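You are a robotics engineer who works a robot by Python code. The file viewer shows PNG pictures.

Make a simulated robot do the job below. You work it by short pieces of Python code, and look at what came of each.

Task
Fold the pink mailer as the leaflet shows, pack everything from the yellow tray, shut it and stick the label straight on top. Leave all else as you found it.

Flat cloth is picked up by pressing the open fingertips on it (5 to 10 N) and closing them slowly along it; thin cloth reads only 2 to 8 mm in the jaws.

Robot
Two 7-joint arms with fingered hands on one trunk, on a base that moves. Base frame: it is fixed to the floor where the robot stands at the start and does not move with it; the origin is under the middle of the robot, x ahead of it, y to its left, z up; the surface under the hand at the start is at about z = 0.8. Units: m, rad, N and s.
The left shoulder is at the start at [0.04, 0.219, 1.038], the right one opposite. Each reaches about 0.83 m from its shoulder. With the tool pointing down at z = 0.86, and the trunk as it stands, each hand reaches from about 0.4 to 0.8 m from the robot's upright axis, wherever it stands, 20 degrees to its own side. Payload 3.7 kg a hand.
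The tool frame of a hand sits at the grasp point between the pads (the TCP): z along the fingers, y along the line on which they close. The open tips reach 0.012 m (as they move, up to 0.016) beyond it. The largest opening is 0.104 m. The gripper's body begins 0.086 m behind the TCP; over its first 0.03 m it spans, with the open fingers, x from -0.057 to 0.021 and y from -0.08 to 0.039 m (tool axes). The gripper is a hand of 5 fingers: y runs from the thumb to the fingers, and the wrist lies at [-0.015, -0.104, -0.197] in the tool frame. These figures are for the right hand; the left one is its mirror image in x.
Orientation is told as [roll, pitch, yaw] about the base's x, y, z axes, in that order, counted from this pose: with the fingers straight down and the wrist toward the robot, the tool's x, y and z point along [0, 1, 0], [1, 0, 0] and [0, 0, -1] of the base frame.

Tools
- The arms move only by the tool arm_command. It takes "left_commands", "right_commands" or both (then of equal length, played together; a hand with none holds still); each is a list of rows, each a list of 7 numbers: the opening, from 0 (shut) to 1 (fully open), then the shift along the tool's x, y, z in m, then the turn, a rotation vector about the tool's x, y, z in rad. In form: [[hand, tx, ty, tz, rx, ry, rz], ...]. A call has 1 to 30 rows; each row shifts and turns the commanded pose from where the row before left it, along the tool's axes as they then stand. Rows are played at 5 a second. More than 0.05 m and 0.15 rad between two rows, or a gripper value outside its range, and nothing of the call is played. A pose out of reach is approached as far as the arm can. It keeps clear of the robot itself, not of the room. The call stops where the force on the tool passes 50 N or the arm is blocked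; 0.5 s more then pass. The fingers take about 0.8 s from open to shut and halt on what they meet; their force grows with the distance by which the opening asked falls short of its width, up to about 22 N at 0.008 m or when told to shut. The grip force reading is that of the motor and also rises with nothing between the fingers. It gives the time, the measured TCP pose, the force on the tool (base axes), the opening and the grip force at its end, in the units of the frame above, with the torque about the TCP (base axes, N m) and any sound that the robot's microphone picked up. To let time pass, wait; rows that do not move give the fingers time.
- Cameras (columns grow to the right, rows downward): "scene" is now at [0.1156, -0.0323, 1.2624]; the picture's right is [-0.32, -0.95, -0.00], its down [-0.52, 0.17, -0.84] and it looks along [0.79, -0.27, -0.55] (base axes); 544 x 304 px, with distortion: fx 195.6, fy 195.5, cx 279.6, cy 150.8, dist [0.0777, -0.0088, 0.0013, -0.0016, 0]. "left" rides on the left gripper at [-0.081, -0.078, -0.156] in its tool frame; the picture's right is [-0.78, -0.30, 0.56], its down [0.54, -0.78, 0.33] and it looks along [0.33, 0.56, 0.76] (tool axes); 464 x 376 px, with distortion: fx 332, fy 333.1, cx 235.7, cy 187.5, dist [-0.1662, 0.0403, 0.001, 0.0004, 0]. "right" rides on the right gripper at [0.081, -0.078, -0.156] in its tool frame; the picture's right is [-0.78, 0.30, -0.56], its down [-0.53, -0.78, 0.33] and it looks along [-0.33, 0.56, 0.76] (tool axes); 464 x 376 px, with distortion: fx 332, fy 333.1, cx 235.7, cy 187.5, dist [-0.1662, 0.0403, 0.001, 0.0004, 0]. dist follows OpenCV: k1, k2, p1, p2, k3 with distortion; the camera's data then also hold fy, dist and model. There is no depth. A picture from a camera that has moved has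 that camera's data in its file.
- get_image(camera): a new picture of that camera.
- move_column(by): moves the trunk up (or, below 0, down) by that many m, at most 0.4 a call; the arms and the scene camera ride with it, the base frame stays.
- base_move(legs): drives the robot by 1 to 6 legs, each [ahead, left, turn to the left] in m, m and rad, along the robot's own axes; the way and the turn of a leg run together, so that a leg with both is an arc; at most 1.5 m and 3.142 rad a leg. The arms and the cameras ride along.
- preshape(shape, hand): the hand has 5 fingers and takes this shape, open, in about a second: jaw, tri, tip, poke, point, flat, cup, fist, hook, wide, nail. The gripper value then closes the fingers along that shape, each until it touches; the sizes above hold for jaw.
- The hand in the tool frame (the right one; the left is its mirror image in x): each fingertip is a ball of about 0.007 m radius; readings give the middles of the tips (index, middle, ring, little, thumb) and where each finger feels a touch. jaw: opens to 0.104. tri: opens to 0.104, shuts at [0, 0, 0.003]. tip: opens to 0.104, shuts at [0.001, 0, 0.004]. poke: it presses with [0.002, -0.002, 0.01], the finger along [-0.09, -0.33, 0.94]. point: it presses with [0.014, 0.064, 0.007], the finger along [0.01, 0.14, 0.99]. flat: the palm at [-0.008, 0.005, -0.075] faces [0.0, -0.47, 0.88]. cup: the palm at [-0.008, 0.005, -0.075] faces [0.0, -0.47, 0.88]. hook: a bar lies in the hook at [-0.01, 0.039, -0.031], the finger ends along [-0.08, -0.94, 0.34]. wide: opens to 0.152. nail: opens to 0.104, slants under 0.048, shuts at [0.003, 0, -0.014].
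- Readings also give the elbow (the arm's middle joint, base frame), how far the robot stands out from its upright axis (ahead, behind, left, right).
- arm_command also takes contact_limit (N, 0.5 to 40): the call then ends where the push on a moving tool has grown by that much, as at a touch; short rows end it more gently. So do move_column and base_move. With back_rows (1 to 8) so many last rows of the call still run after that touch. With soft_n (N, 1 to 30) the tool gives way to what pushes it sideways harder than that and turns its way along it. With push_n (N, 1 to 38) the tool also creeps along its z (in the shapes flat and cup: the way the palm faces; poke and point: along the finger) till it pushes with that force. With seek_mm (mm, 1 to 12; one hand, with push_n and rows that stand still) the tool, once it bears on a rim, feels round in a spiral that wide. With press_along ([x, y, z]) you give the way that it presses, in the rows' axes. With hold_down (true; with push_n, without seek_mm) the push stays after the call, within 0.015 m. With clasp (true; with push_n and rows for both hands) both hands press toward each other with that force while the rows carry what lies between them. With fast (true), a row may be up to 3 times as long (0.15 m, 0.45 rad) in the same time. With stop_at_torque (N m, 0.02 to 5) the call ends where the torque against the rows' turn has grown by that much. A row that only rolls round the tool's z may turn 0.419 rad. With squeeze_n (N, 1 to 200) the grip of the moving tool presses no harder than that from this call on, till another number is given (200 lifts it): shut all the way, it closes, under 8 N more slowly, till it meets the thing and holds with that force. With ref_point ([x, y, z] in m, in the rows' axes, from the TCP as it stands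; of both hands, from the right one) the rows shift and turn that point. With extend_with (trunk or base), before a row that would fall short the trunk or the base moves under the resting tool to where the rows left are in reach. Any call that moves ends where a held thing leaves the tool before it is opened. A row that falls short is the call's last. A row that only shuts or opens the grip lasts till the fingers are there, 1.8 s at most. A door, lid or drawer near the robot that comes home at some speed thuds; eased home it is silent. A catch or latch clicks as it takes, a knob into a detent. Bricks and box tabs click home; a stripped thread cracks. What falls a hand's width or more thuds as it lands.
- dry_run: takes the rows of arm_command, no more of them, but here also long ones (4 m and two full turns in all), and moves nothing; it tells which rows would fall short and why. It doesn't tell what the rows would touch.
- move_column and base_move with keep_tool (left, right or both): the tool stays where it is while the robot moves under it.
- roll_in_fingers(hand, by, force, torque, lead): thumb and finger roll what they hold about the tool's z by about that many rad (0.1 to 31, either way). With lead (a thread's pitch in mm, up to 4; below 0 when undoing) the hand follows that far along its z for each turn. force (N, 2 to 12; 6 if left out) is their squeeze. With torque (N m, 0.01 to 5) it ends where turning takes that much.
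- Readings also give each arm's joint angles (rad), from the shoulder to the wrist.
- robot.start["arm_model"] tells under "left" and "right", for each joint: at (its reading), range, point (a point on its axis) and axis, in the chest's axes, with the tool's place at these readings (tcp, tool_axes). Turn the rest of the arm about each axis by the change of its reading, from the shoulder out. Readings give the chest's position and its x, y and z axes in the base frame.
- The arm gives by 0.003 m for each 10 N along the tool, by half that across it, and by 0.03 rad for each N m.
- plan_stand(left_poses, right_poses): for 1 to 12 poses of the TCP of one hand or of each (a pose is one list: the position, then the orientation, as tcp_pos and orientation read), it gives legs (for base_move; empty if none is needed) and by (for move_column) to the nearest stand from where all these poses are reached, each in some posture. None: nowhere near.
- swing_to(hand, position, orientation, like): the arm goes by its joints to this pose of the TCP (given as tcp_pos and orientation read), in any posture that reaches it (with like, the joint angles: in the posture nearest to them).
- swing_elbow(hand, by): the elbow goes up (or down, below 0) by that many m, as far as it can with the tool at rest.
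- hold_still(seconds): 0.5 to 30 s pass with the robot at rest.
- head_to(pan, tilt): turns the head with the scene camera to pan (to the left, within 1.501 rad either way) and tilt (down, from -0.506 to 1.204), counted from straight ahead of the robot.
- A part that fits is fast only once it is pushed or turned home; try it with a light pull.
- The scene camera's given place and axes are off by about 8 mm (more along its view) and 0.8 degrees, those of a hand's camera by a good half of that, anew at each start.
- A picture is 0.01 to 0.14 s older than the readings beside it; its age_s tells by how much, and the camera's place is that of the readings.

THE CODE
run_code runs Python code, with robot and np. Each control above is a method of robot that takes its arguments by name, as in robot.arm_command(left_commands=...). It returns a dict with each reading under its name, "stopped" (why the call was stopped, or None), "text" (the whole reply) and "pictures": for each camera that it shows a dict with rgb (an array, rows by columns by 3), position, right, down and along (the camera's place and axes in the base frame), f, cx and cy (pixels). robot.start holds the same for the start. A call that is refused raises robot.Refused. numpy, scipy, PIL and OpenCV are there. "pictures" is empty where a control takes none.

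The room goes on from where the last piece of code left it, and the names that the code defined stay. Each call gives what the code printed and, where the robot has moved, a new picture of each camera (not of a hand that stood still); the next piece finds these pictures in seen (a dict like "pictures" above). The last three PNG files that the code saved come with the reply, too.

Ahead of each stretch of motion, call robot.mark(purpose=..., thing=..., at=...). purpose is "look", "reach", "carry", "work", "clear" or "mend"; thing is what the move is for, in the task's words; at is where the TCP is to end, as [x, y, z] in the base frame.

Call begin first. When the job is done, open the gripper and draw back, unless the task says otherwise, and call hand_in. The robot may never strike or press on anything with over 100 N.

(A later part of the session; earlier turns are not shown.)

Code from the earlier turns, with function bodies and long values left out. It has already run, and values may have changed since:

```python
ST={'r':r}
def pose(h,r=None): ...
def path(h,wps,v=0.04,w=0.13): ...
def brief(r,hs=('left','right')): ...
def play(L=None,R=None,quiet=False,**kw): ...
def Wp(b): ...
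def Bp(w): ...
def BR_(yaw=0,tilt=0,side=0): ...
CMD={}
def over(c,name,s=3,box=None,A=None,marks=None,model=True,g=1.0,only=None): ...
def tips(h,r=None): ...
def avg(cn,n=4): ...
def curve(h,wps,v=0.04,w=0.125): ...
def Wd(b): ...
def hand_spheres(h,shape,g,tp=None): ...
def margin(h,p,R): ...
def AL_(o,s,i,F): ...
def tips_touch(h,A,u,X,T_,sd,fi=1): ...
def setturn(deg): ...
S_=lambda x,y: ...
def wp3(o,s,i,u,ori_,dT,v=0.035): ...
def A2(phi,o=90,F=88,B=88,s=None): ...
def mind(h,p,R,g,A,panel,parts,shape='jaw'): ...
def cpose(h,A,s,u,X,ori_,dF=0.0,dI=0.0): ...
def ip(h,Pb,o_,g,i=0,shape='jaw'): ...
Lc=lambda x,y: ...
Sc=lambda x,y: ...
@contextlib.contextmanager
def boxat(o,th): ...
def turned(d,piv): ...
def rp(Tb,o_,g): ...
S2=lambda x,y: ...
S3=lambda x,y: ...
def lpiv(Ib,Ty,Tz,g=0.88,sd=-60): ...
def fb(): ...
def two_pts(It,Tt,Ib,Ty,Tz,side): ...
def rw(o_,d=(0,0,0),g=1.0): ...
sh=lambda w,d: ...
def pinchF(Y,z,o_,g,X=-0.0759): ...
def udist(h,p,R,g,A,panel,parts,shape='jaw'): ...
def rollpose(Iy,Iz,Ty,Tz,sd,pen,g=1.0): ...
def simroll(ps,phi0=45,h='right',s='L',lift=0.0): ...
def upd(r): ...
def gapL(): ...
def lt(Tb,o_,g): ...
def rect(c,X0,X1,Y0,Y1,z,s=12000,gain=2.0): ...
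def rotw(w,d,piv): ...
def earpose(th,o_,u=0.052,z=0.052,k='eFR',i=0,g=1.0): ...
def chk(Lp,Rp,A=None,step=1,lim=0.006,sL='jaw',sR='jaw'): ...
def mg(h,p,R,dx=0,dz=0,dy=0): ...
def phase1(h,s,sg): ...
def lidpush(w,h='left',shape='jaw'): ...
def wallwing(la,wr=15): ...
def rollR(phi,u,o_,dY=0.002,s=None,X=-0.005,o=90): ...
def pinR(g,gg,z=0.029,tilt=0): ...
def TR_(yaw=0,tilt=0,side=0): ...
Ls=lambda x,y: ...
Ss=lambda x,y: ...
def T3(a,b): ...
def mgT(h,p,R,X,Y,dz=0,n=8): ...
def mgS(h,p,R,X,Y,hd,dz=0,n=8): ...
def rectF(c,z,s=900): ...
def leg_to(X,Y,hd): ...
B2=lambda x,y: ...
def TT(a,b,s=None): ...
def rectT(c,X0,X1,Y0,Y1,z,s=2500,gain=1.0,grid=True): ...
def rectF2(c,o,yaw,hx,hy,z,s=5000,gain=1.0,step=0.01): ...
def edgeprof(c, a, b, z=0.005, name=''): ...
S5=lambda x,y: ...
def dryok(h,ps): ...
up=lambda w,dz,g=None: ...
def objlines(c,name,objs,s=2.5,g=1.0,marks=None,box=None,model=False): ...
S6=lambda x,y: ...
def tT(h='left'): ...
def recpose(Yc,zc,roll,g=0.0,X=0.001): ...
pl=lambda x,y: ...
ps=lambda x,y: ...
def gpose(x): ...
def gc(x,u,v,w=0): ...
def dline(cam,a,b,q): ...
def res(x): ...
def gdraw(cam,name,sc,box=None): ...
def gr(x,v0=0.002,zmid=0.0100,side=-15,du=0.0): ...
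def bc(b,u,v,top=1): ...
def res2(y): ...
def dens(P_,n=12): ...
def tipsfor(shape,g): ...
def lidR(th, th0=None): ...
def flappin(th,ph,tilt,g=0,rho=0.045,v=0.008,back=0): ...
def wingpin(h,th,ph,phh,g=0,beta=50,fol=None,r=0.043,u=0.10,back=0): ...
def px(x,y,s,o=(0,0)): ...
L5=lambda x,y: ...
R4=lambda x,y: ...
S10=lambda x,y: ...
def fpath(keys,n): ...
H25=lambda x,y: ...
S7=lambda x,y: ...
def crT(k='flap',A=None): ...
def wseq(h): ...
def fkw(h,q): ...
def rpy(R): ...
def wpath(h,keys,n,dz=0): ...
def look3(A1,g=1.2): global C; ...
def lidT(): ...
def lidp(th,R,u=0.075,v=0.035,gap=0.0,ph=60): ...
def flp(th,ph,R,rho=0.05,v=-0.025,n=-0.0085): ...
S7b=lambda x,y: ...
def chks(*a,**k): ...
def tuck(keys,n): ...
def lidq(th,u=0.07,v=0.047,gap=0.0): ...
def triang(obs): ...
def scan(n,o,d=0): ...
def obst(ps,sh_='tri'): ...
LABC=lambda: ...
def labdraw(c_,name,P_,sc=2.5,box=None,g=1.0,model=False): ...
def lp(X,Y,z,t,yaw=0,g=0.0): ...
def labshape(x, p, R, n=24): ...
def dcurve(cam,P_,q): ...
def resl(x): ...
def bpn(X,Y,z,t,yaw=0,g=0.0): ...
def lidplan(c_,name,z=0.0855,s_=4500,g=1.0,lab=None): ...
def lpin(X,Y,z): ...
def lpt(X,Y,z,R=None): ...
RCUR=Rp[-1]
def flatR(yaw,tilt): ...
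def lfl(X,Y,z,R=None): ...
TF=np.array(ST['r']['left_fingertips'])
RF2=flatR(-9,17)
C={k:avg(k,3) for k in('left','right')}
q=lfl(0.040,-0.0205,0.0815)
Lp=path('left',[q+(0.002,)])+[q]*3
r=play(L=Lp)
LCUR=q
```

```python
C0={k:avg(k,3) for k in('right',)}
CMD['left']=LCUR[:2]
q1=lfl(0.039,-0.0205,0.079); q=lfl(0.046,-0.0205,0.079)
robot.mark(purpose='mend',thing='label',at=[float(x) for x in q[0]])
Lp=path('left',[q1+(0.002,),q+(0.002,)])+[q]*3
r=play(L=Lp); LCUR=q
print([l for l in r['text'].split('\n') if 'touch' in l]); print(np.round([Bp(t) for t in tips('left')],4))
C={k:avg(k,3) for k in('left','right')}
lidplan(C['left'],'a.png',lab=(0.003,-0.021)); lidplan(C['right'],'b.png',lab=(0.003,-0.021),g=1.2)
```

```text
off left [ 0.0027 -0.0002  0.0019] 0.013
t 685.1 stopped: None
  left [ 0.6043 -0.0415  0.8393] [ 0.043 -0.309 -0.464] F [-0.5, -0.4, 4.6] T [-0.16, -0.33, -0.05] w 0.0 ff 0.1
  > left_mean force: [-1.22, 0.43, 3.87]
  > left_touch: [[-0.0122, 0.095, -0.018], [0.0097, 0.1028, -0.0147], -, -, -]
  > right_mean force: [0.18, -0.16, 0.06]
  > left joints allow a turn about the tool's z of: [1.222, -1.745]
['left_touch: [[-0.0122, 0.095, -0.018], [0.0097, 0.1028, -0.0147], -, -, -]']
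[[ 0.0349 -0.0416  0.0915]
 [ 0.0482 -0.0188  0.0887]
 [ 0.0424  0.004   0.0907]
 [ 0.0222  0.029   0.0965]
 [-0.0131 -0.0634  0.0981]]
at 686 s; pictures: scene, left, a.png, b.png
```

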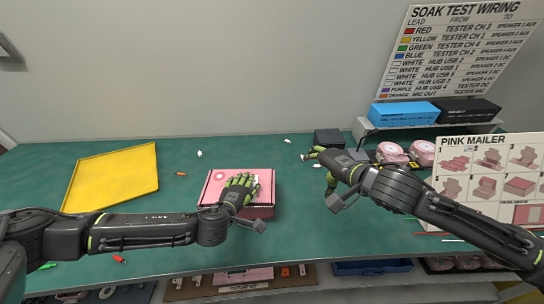

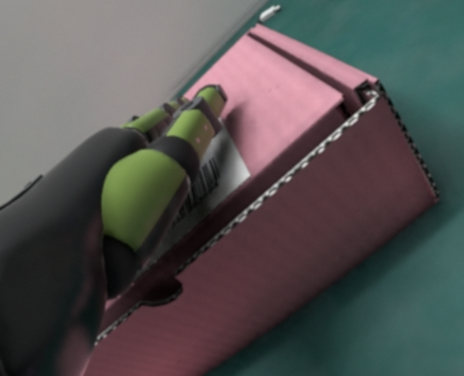

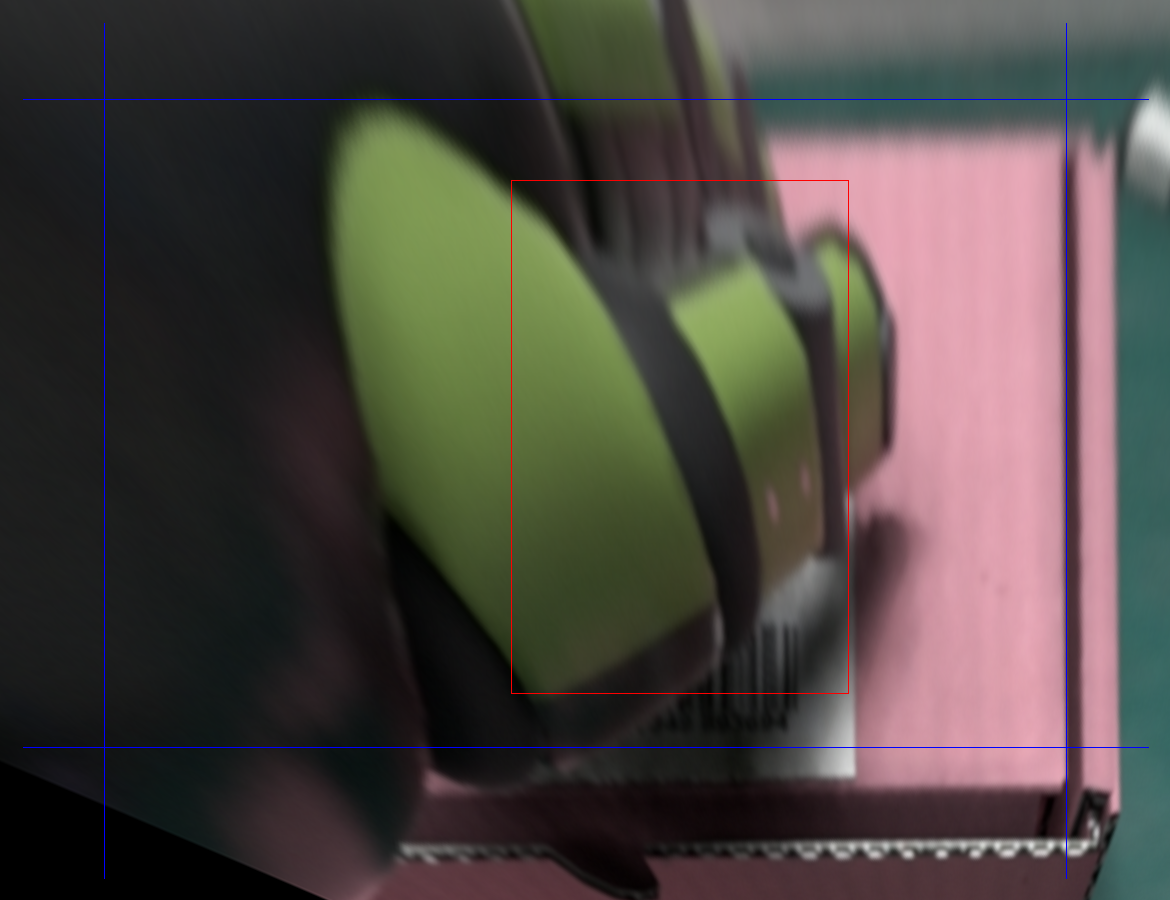

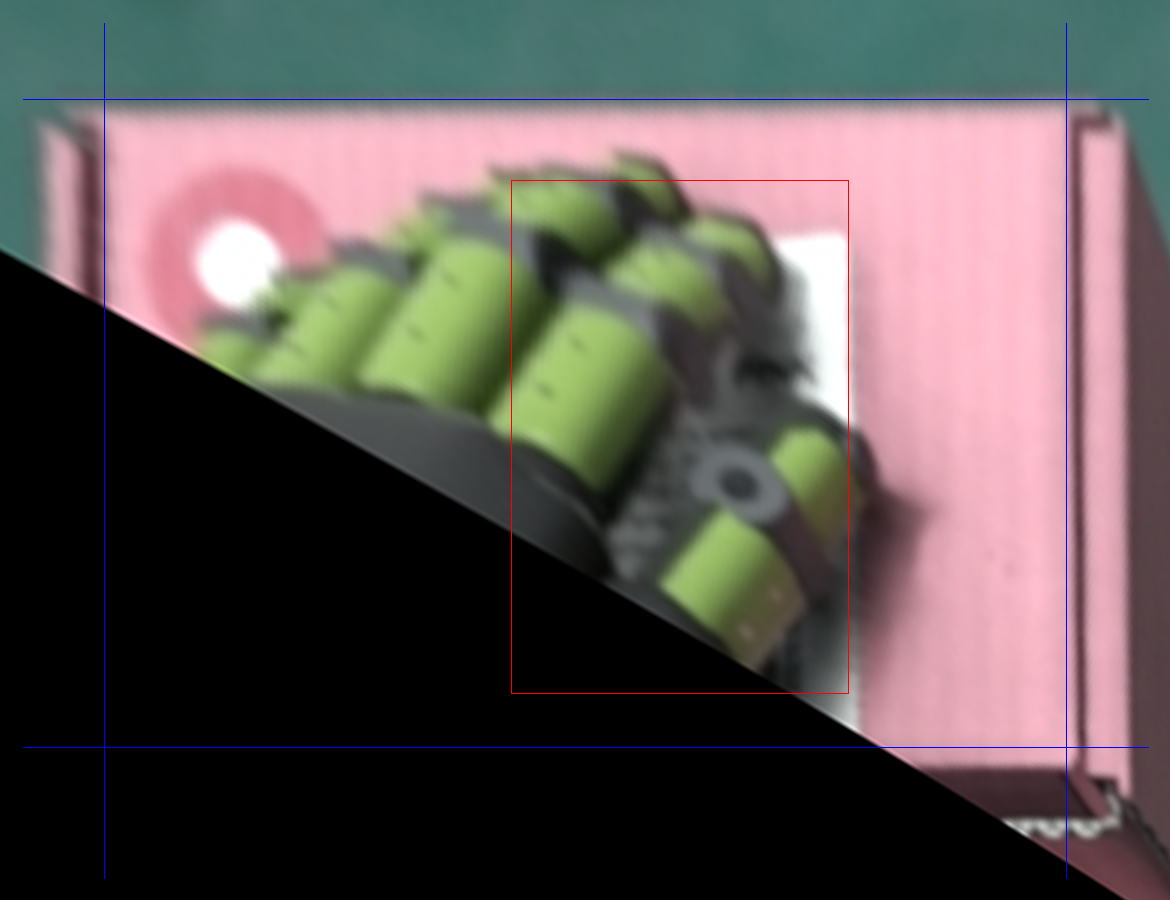

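```python
print(r['left_fingertips'])
def flatR2(yaw,tilt):
    best=None
    for s in np.arange(-15,15,0.1):
        R=BR_(yaw,tilt,s); d=abs((R@(TF[1]-TF[2]))[2])
        if best is None or d<best[0]: best=(d,s,R)
    return best[2]
for yaw,tilt in ((-20,8),(-22,12),(-25,5)):
    RW=flatR2(yaw,tilt); qq=lfl(0.039,-0.052,0.083,RW)
    print(yaw,tilt,np.round([Bp(qq[0]+qq[1]@t) for t in TF],4).tolist())
    print([margin('left',*lfl(X,Y,0.08,RW)[:2]) for X,Y in((0.039,-0.052),(-0.063,-0.052),(-0.063,-0.011),(0.039,-0.011))])
RW=flatR2(-21,8)
CMD['left']=LCUR[:2]
a0=lfl(0.045,-0.028,0.089,RF2); a1=lfl(0.039,-0.052,0.089,RW); a2=lfl(0.039,-0.052,0.083,RW)
La=curve('left',[a0,a1,a2],0.012,0.07)
CMD['left']=a2[:2]; Lb=path('left',[lfl(-0.063,-0.052,0.083,RW),lfl(-0.063,-0.011,0.083,RW),lfl(0.039,-0.011,0.083,RW)],0.012)
CMD['left']=LCUR[:2]
print(len(La),len(Lb),dryok('left',La+Lb))
print([round(float(min(Bp(p+R@t)[2] for t in TF)-0.007),4) for p,R,g in La])
print(np.round(Bp(Lb[9][0]+RW@np.array([-0.086,-0.085,-0.166])),3), np.round(Bp(Lb[9][0]+RW@np.array([0.015,-0.104,-0.197])),3))
S,rr,nm=hand_spheres('right','tri',1.0); XR=RCUR[0]+S@RCUR[1].T
print(min(np.min(np.linalg.norm(XR-(p+R@np.array([-0.086,-0.085,-0.166])),axis=1)-rr) for p,R,g in La+Lb))
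```

```text
[[-0.0126, 0.0974, -0.0263], [0.0118, 0.1056, -0.0197], [0.0336, 0.0974, -0.0235], [0.0556, 0.0764, -0.0353], [-0.0407, 0.0574, -0.0472]]
-20 8 [[0.021, -0.0698, 0.0965], [0.039, -0.052, 0.09], [0.039, -0.0275, 0.09], [0.0261, 0.0017, 0.0966], [-0.0268, -0.0798, 0.115]]
['0.48', '0.15', '0.14', '0.47']
-22 12 [[0.02, -0.0693, 0.0952], [0.039, -0.052, 0.09], [0.0397, -0.0275, 0.09], [0.0273, 0.0021, 0.0956], [-0.0292, -0.0777, 0.11]]
['0.49', '0.17', '0.16', '0.48']
-25 5 [[0.0199, -0.0682, 0.0975], [0.039, -0.052, 0.09], [0.0412, -0.0276, 0.09], [0.0313, 0.0026, 0.0973], [-0.0275, -0.0739, 0.1186]]
['0.52', '0.18', '0.17', '0.52']
7 22 True
[0.0878, 0.0904, 0.0917, 0.0923, 0.0919, 0.0902, 0.083]
[-0.289 -0.043  0.217] [-0.272  0.061  0.235]
0.1650342673824471
at 688 s; pictures: scene, left
```

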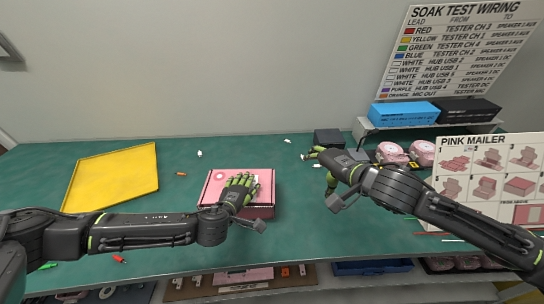

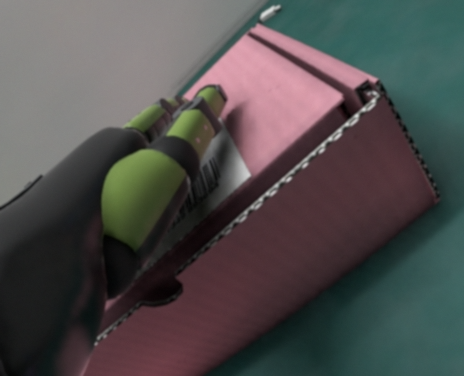

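```python
robot.mark(purpose='work',thing='label',at=[float(x) for x in a2[0]])
CMD['left']=LCUR[:2]
r=play(L=La,quiet=True)
DN=[float(x) for x in RW.T@np.array([0,0,-1.0])]
r=upd(robot.arm_command(left_commands=[[1,0,0,0,0,0,0]]*6,push_n=8,press_along=DN,hold_down=True)); CMD['left']=None
brief(r,['left']); print(np.round([Bp(t) for t in tips('left')],4))
C={k:avg(k,3) for k in('left','right')}
lidplan(C['left'],'a.png',lab=(0.003,-0.021)); over(C['right'],'b.png',7,(0,50,160,190),model=False,g=1.2)
```

```text
t 691.9 stopped: None
  left [ 0.5892 -0.0487  0.8549] [-0.092 -0.165 -0.665] F [-1.3, 2.3, 7.3] T [-0.35, -0.61, 0.03] w 0.0 ff 0.1
  > left_mean force: [-0.74, 1.2, 4.33]
  > left_still pressing with: 8
  > left_touch: [-, [0.0105, 0.1066, -0.0145], [0.0332, 0.0968, -0.0183], -, -]
  > right_mean force: [-0.13, 0.13, 0.03]
  > left joints allow a turn about the tool's z of: [0.698, -2.094]
[[ 0.0232 -0.0678  0.0959]
 [ 0.0415 -0.0515  0.0892]
 [ 0.0403 -0.0254  0.089 ]
 [ 0.0274  0.004   0.0952]
 [-0.0265 -0.0771  0.1125]]
at 693 s; pictures: scene, left, a.png, b.png
```

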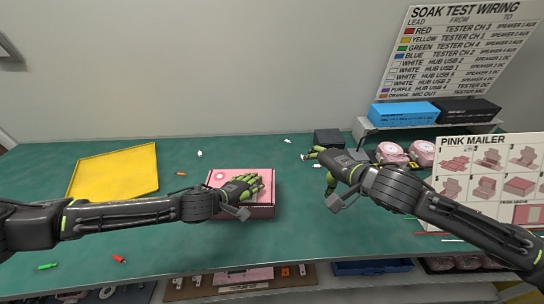

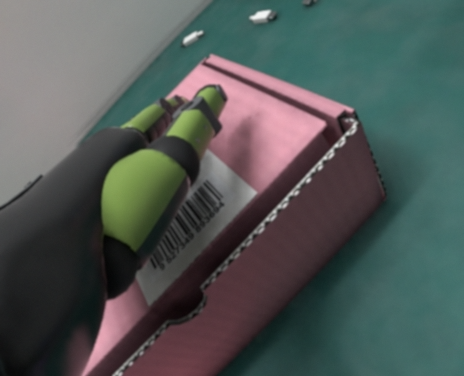

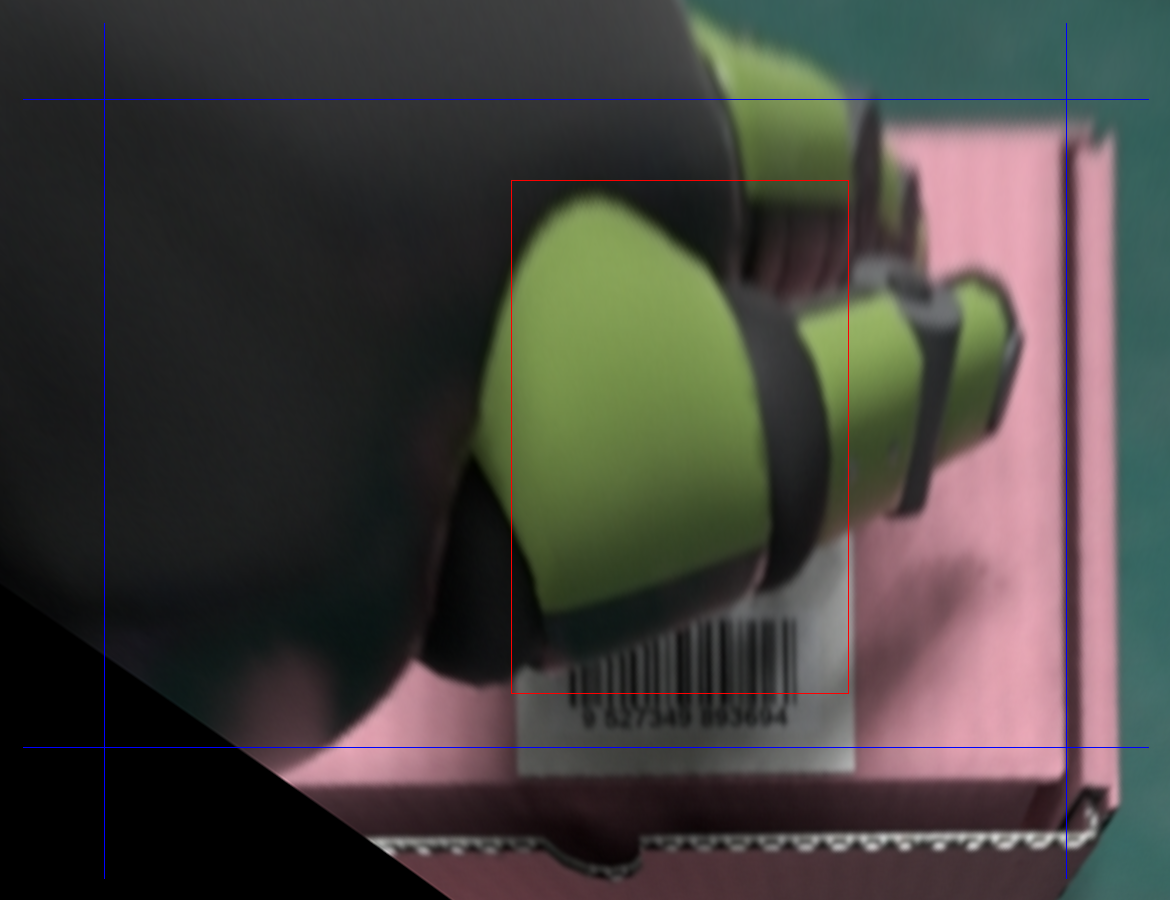

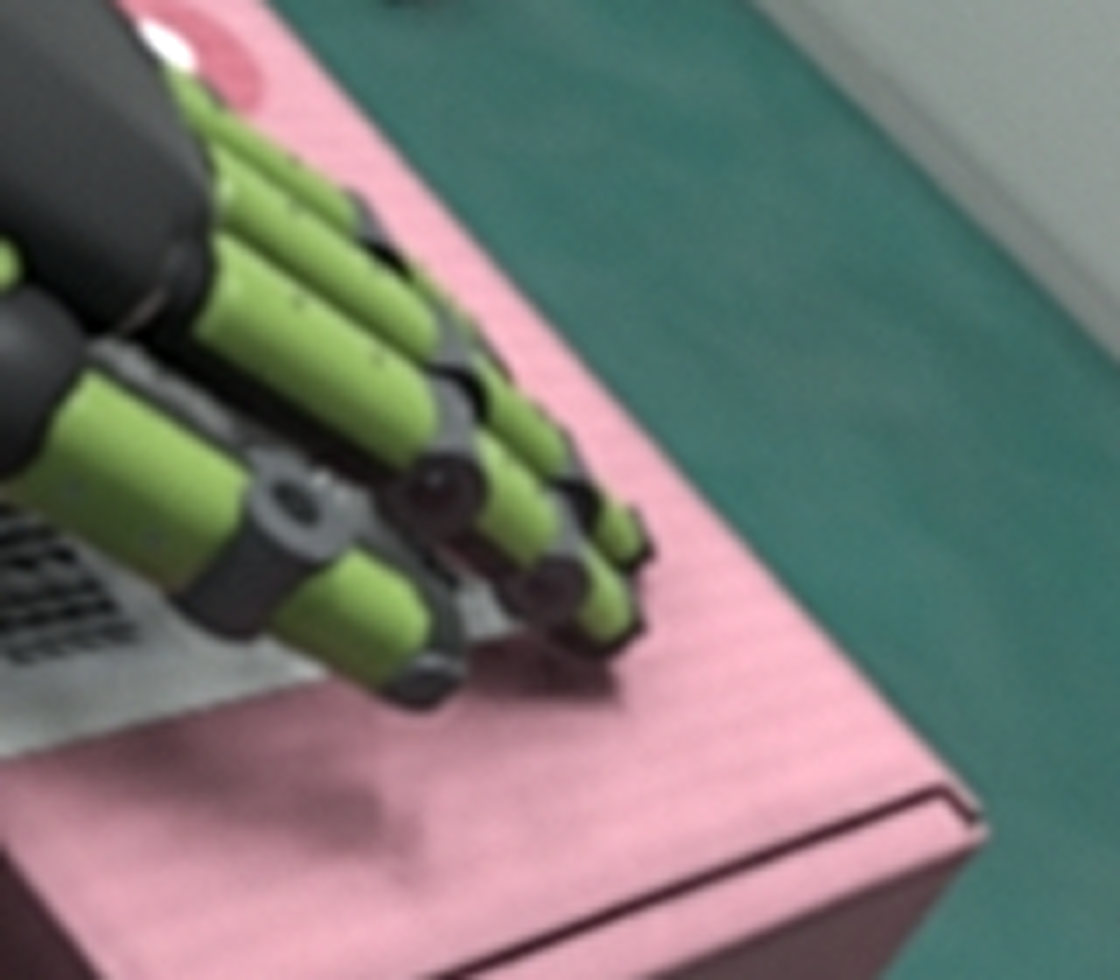

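```python
def wipe(dX,dY,step=0.01,N=7,extra=0,hold=True):
    p,R=pose('left'); d=R.T@Wd([dX,dY,0]); n=int(np.ceil(np.hypot(dX,dY)/step-1e-6))
    return [[1.0]+(d/n).tolist()+[0,0,0]]*n+[[1.0,0,0,0,0,0,0]]*extra
def dn(): return [float(x) for x in pose('left')[1].T@np.array([0,0,-1.0])]
robot.mark(purpose='work',thing='label',at=[float(x) for x in pose('left')[0]+Wd([-0.102,0,0])])
r=upd(robot.arm_command(left_commands=wipe(-0.03,0,0.0075),push_n=7,press_along=dn(),hold_down=True))
brief(r,['left']); print(np.round([Bp(t) for t in tips('left')],4))
C={k:avg(k,3) for k in('right',)}
lidplan(C['right'],'a.png',lab=(0.003,-0.021),g=1.2); over(C['right'],'b.png',7,(0,50,160,190),model=False,g=1.2)
```

```text
t 694.3 stopped: None
  left [ 0.5643 -0.0413  0.8551] [-0.092 -0.163 -0.665] F [3.3, -1.1, 6.5] T [-0.27, -0.53, 0.08] w 0.0 ff 0.0
  > left_still pressing with: 7
  > left_touch: [-, [0.0119, 0.1066, -0.0161], [0.0328, 0.0967, -0.0194], -, -]
  > left joints allow a turn about the tool's z of: [0.873, -1.92]
[[-0.0027 -0.0683  0.096 ]
 [ 0.0152 -0.0503  0.0896]
 [ 0.0144 -0.0259  0.089 ]
 [ 0.0015  0.0035  0.0952]
 [-0.0524 -0.0776  0.1126]]
at 695 s; pictures: scene, left, a.png, b.png
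```

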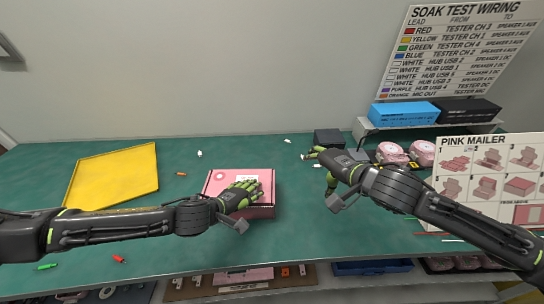

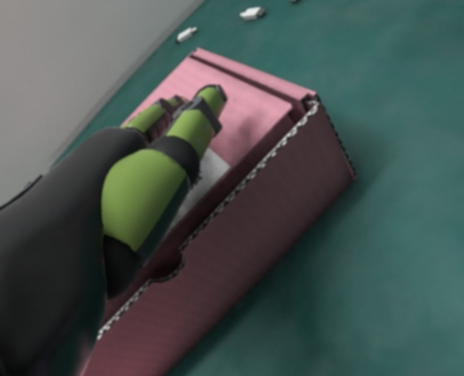

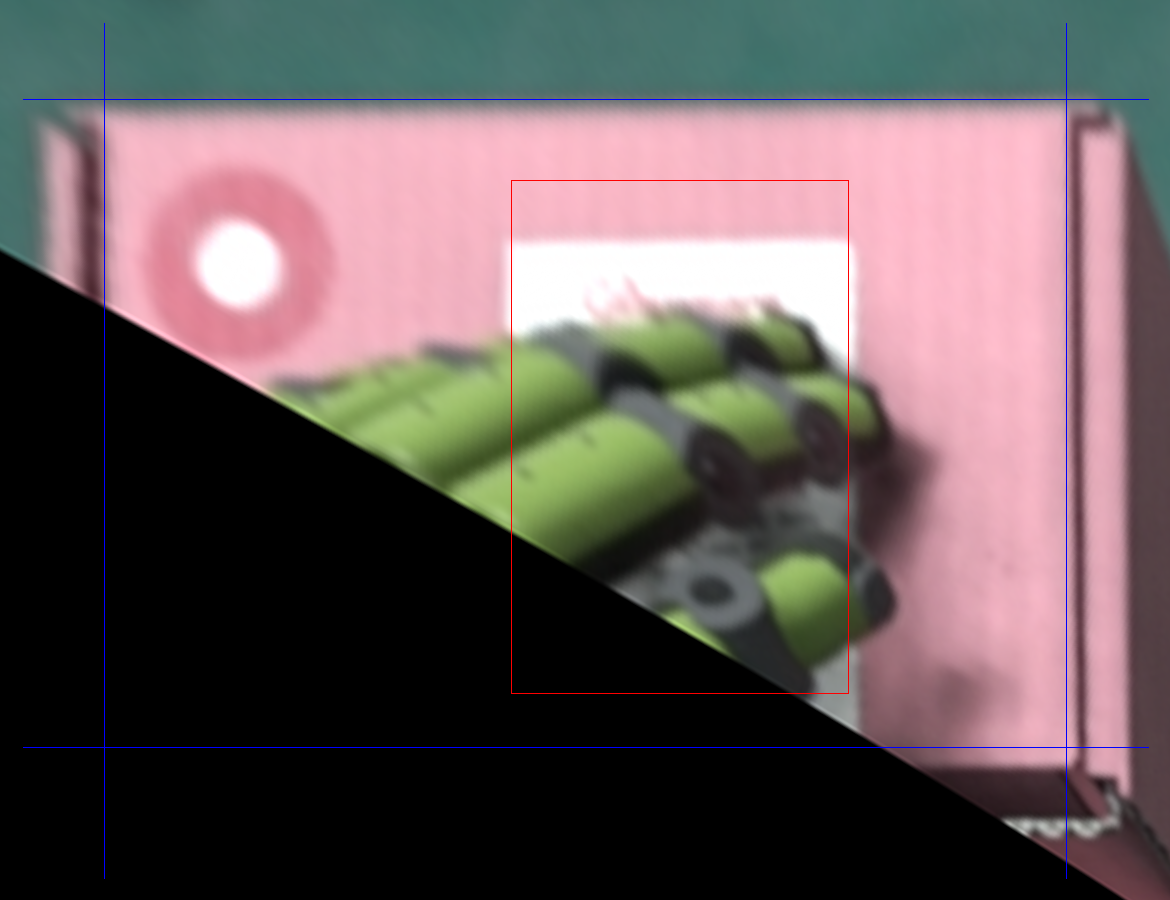

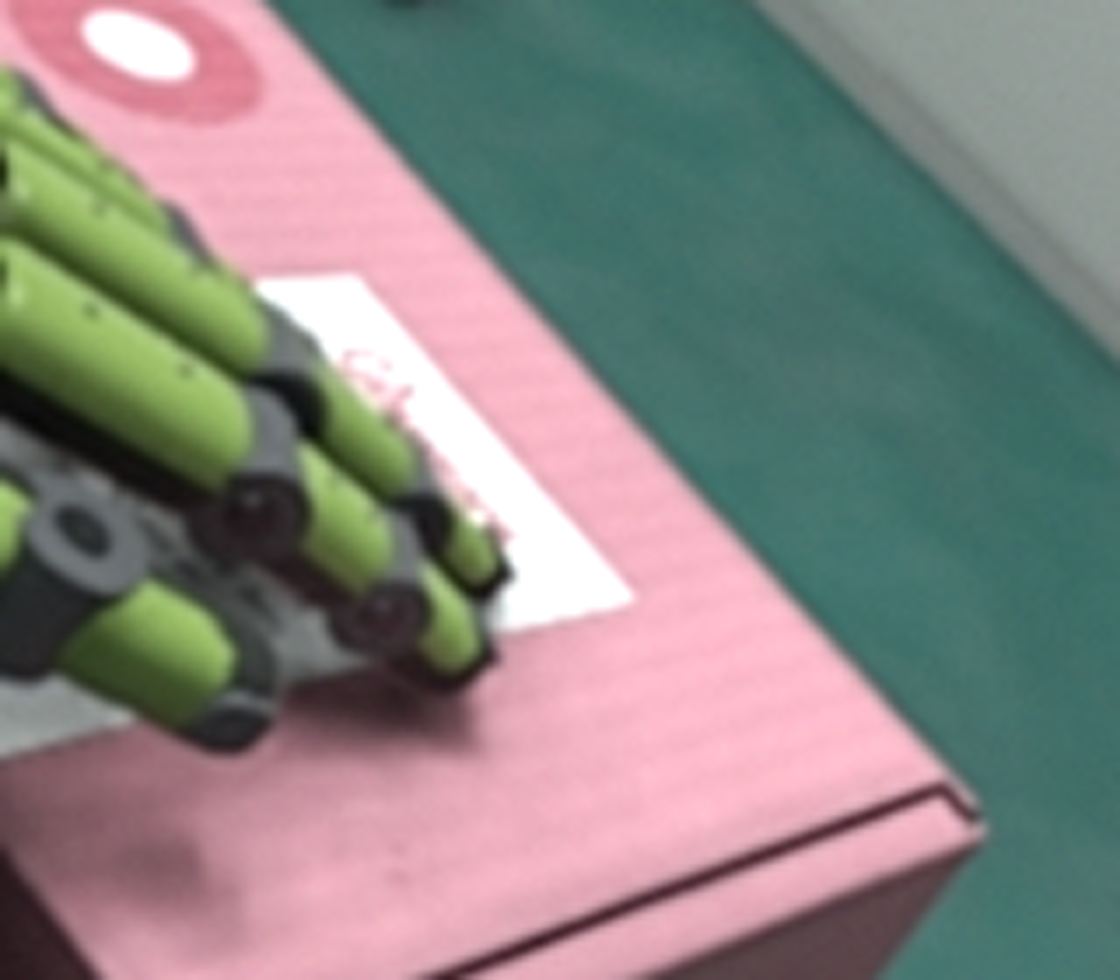

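```python
r=upd(robot.arm_command(left_commands=wipe(-0.074,-0.0005,0.0095,extra=1),push_n=7,press_along=dn(),hold_down=True))
brief(r,['left']); print(np.round([Bp(t) for t in tips('left')],4))
C={k:avg(k,3) for k in('right','scene')}
lidplan(C['right'],'a.png',lab=(0.003,-0.021),g=1.0); lidplan(C['scene'],'b.png',lab=(0.003,-0.021),g=1.0)
```

```text
t 699.0 stopped: None
  left [ 0.4921 -0.0177  0.8542] [-0.093 -0.158 -0.666] F [2.2, -0.4, 4.5] T [-0.22, -0.36, 0.01] w 0.0 ff 0.0
  > left_still pressing with: 7
  > left_touch: [-, [0.0106, 0.1058, -0.0155], [0.0333, 0.0966, -0.0192], -, -]
  > left joints allow a turn about the tool's z of: [1.047, -1.047]
[[-0.0785 -0.0678  0.0946]
 [-0.0606 -0.0498  0.0882]
 [-0.0615 -0.0274  0.0895]
 [-0.0742  0.004   0.0939]
 [-0.1281 -0.077   0.1115]]
at 700 s; pictures: scene, left, a.png, b.png
```

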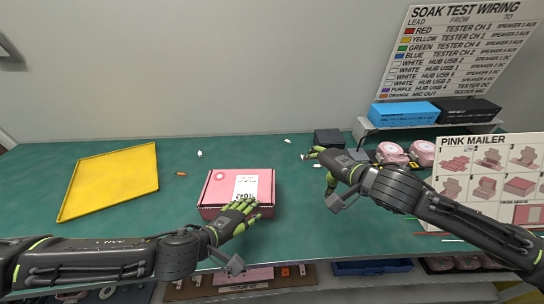

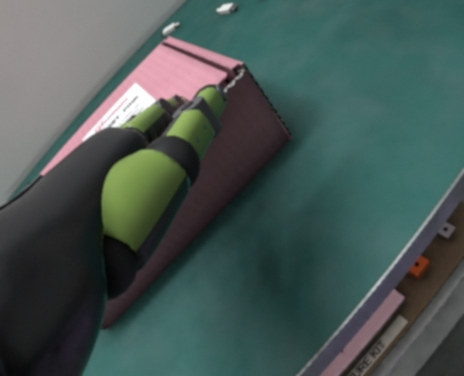

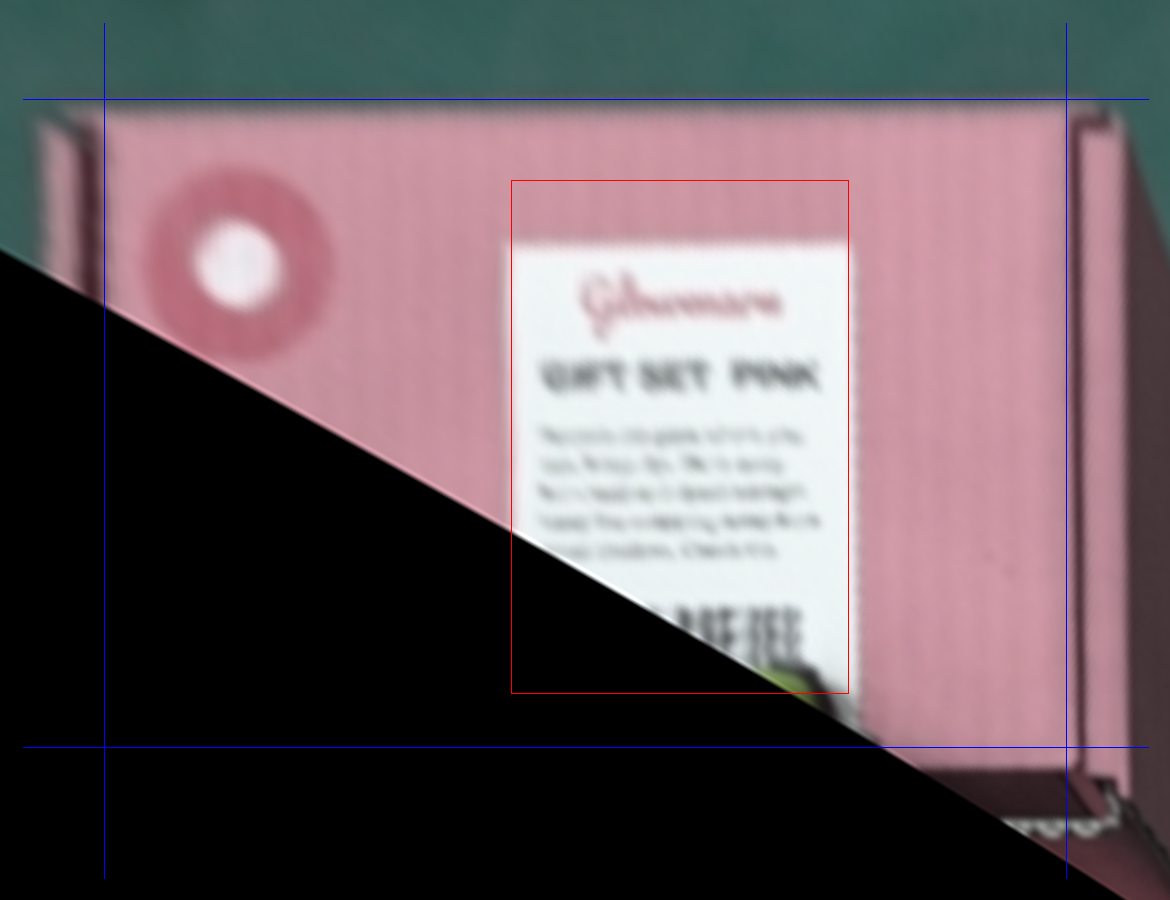

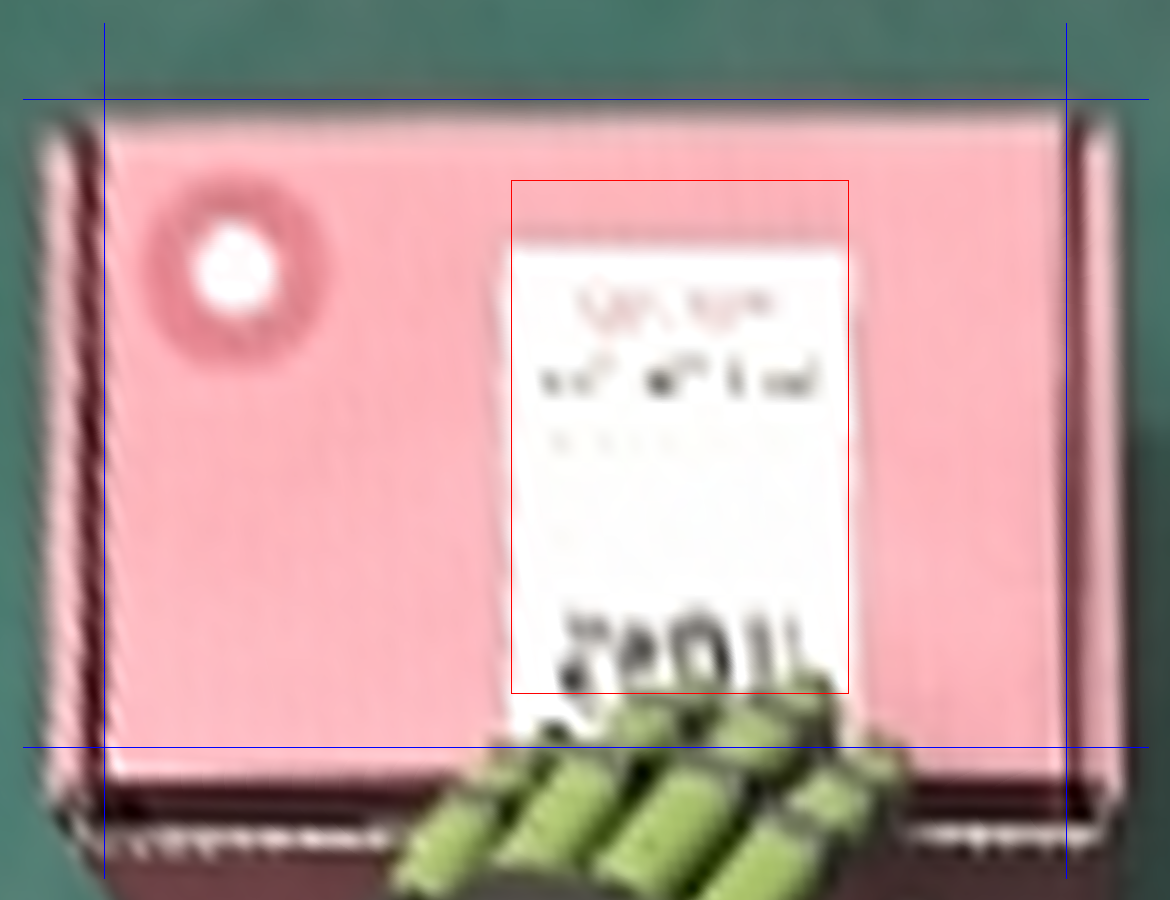

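```python
robot.mark(purpose='work',thing='label',at=[float(x) for x in pose('left')[0]+Wd([0.102,0.04,0])])
rows=wipe(-0.002,-0.004,0.005,extra=1)+wipe(0,0.0445,0.009,extra=1)
r=upd(robot.arm_command(left_commands=rows,push_n=8,press_along=dn(),hold_down=True))
brief(r,['left']); T_=np.array([Bp(t) for t in tips('left')]); print(np.round(T_,4))
if r['stopped'] is None and T_[1,2]>0.086 and T_[2,2]>0.086:
    dY=0.0115-T_[2,1]; dX=0.041-T_[2,0]+0.002
    r=upd(robot.arm_command(left_commands=wipe(dX,dY,0.0095,extra=2),push_n=7,press_along=dn(),hold_down=True))
    brief(r,['left']); print(np.round([Bp(t) for t in tips('left')],4))
C={k:avg(k,3) for k in('right','left')}
lidplan(C['right'],'a.png',lab=(0.003,-0.021),g=1.0); lidplan(C['left'],'b.png',lab=(0.003,-0.021),g=1.0)
```

```text
t 701.9 stopped: None
  left [0.499  0.0175 0.855 ] [-0.09  -0.171 -0.69 ] F [-2.6, -4.5, 9.3] T [-0.28, -0.86, -0.49] w 0.0 ff 0.2
  > left_still pressing with: 8
  > left_touch: [-, [0.008, 0.1044, -0.0131], [0.0322, 0.0956, -0.0168], -, -]
  > left joints allow a turn about the tool's z of: [0.873, -1.745]
[[-0.0841 -0.034   0.0966]
 [-0.0689 -0.0203  0.0878]
 [-0.0678  0.0075  0.088 ]
 [-0.0781  0.0377  0.0958]
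 [-0.1341 -0.042   0.1128]]
t 705.3 stopped: None
  left [ 0.6081 -0.0077  0.8549] [-0.095 -0.172 -0.681] F [-4.3, 1.6, 8.2] T [-0.49, -0.81, -0.09] w 0.0 ff 0.0
  > left_mean force: [-3.75, 1.31, 8.09]
  > left_still pressing with: 7
  > left_touch: [-, [0.0105, 0.1057, -0.0154], [0.0314, 0.0969, -0.0178], -, -]
  > right_mean force: [-0.01, 0.25, -0.02]
  > left joints allow a turn about the tool's z of: [0.524, -2.269]
[[ 0.0279 -0.0241  0.0966]
 [ 0.0451 -0.0072  0.089 ]
 [ 0.047   0.0172  0.0899]
 [ 0.0333  0.0476  0.0955]
 [-0.022  -0.0325  0.1129]]
at 706 s; pictures: scene, left, a.png, b.png
```

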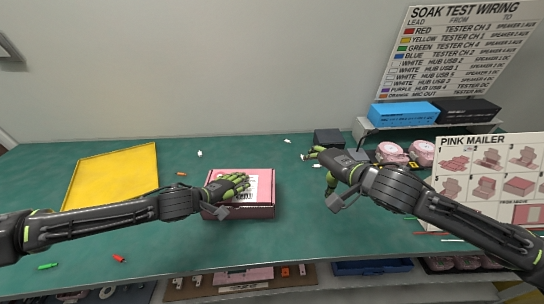

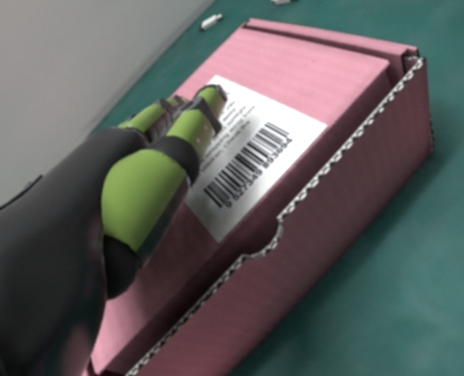

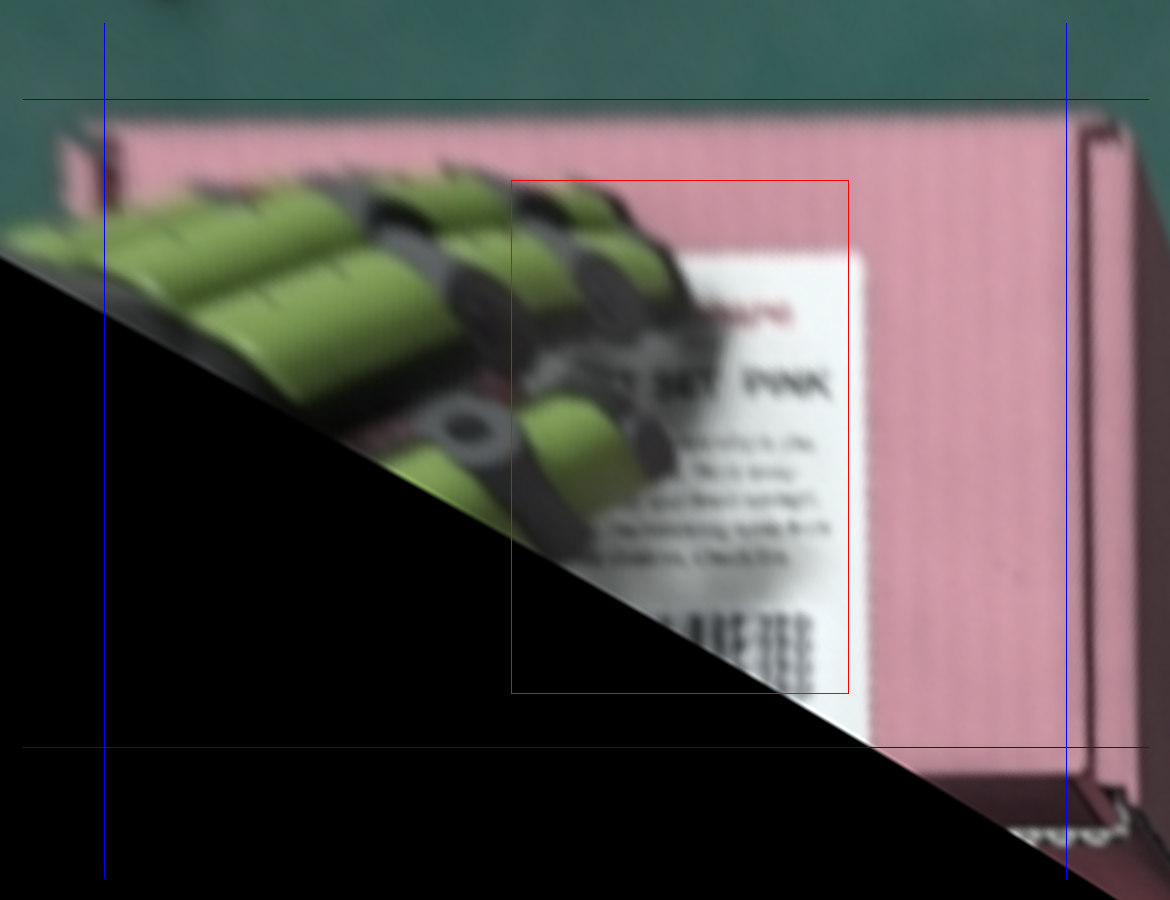

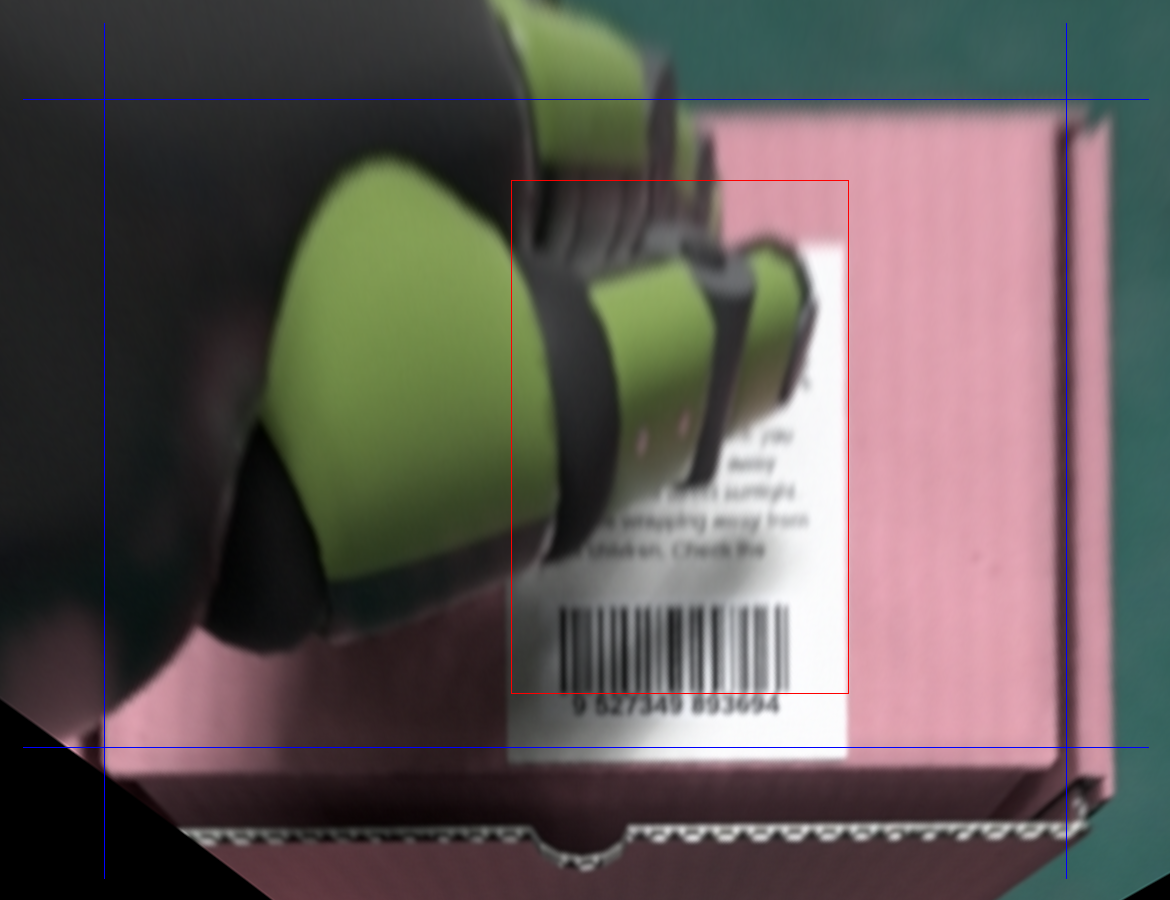

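```python
CMD['left']=None; p,R=pose('left')
e=(Wp([-0.05,0.075,0.125]),BR_(-25,4,0),1.0)
robot.mark(purpose='clear',thing='label',at=[float(x) for x in e[0]])
Lp=curve('left',[(p+[0,0,0.03],R,1.0),e],0.022,0.09)
print(dryok('left',Lp),[round(float(min(Bp(p_+R_@t)[2] for t in TF)-0.007),4) for p_,R_,g in Lp])
r=play(L=Lp); LCUR=e
C={k:avg(k,5) for k in('right','left','scene')}
lidplan(C['left'],'a.png',g=1.0); over(C['right'],'b.png',8,(0,60,150,190),model=False,g=1.0); over(C['left'],'c.png',4,(170,30,464,330),model=False,g=1.0)
```

```text
True [0.1039, 0.1192, 0.1308, 0.1399, 0.1454]
  off left [ 0.0019  0.0029 -0.0045] 0.036
t 707.7 stopped: None
  left [0.6304 0.048  0.9224] [-0.008 -0.037 -0.731] F [0.0, 1.1, -0.8] T [-0.05, 0.0, 0.03] w 0.0 ff 0.1
  > left joints allow a turn about the tool's z of: [3.316, -2.443]
at 709 s; pictures: scene, left, a.png, b.png, c.png
```

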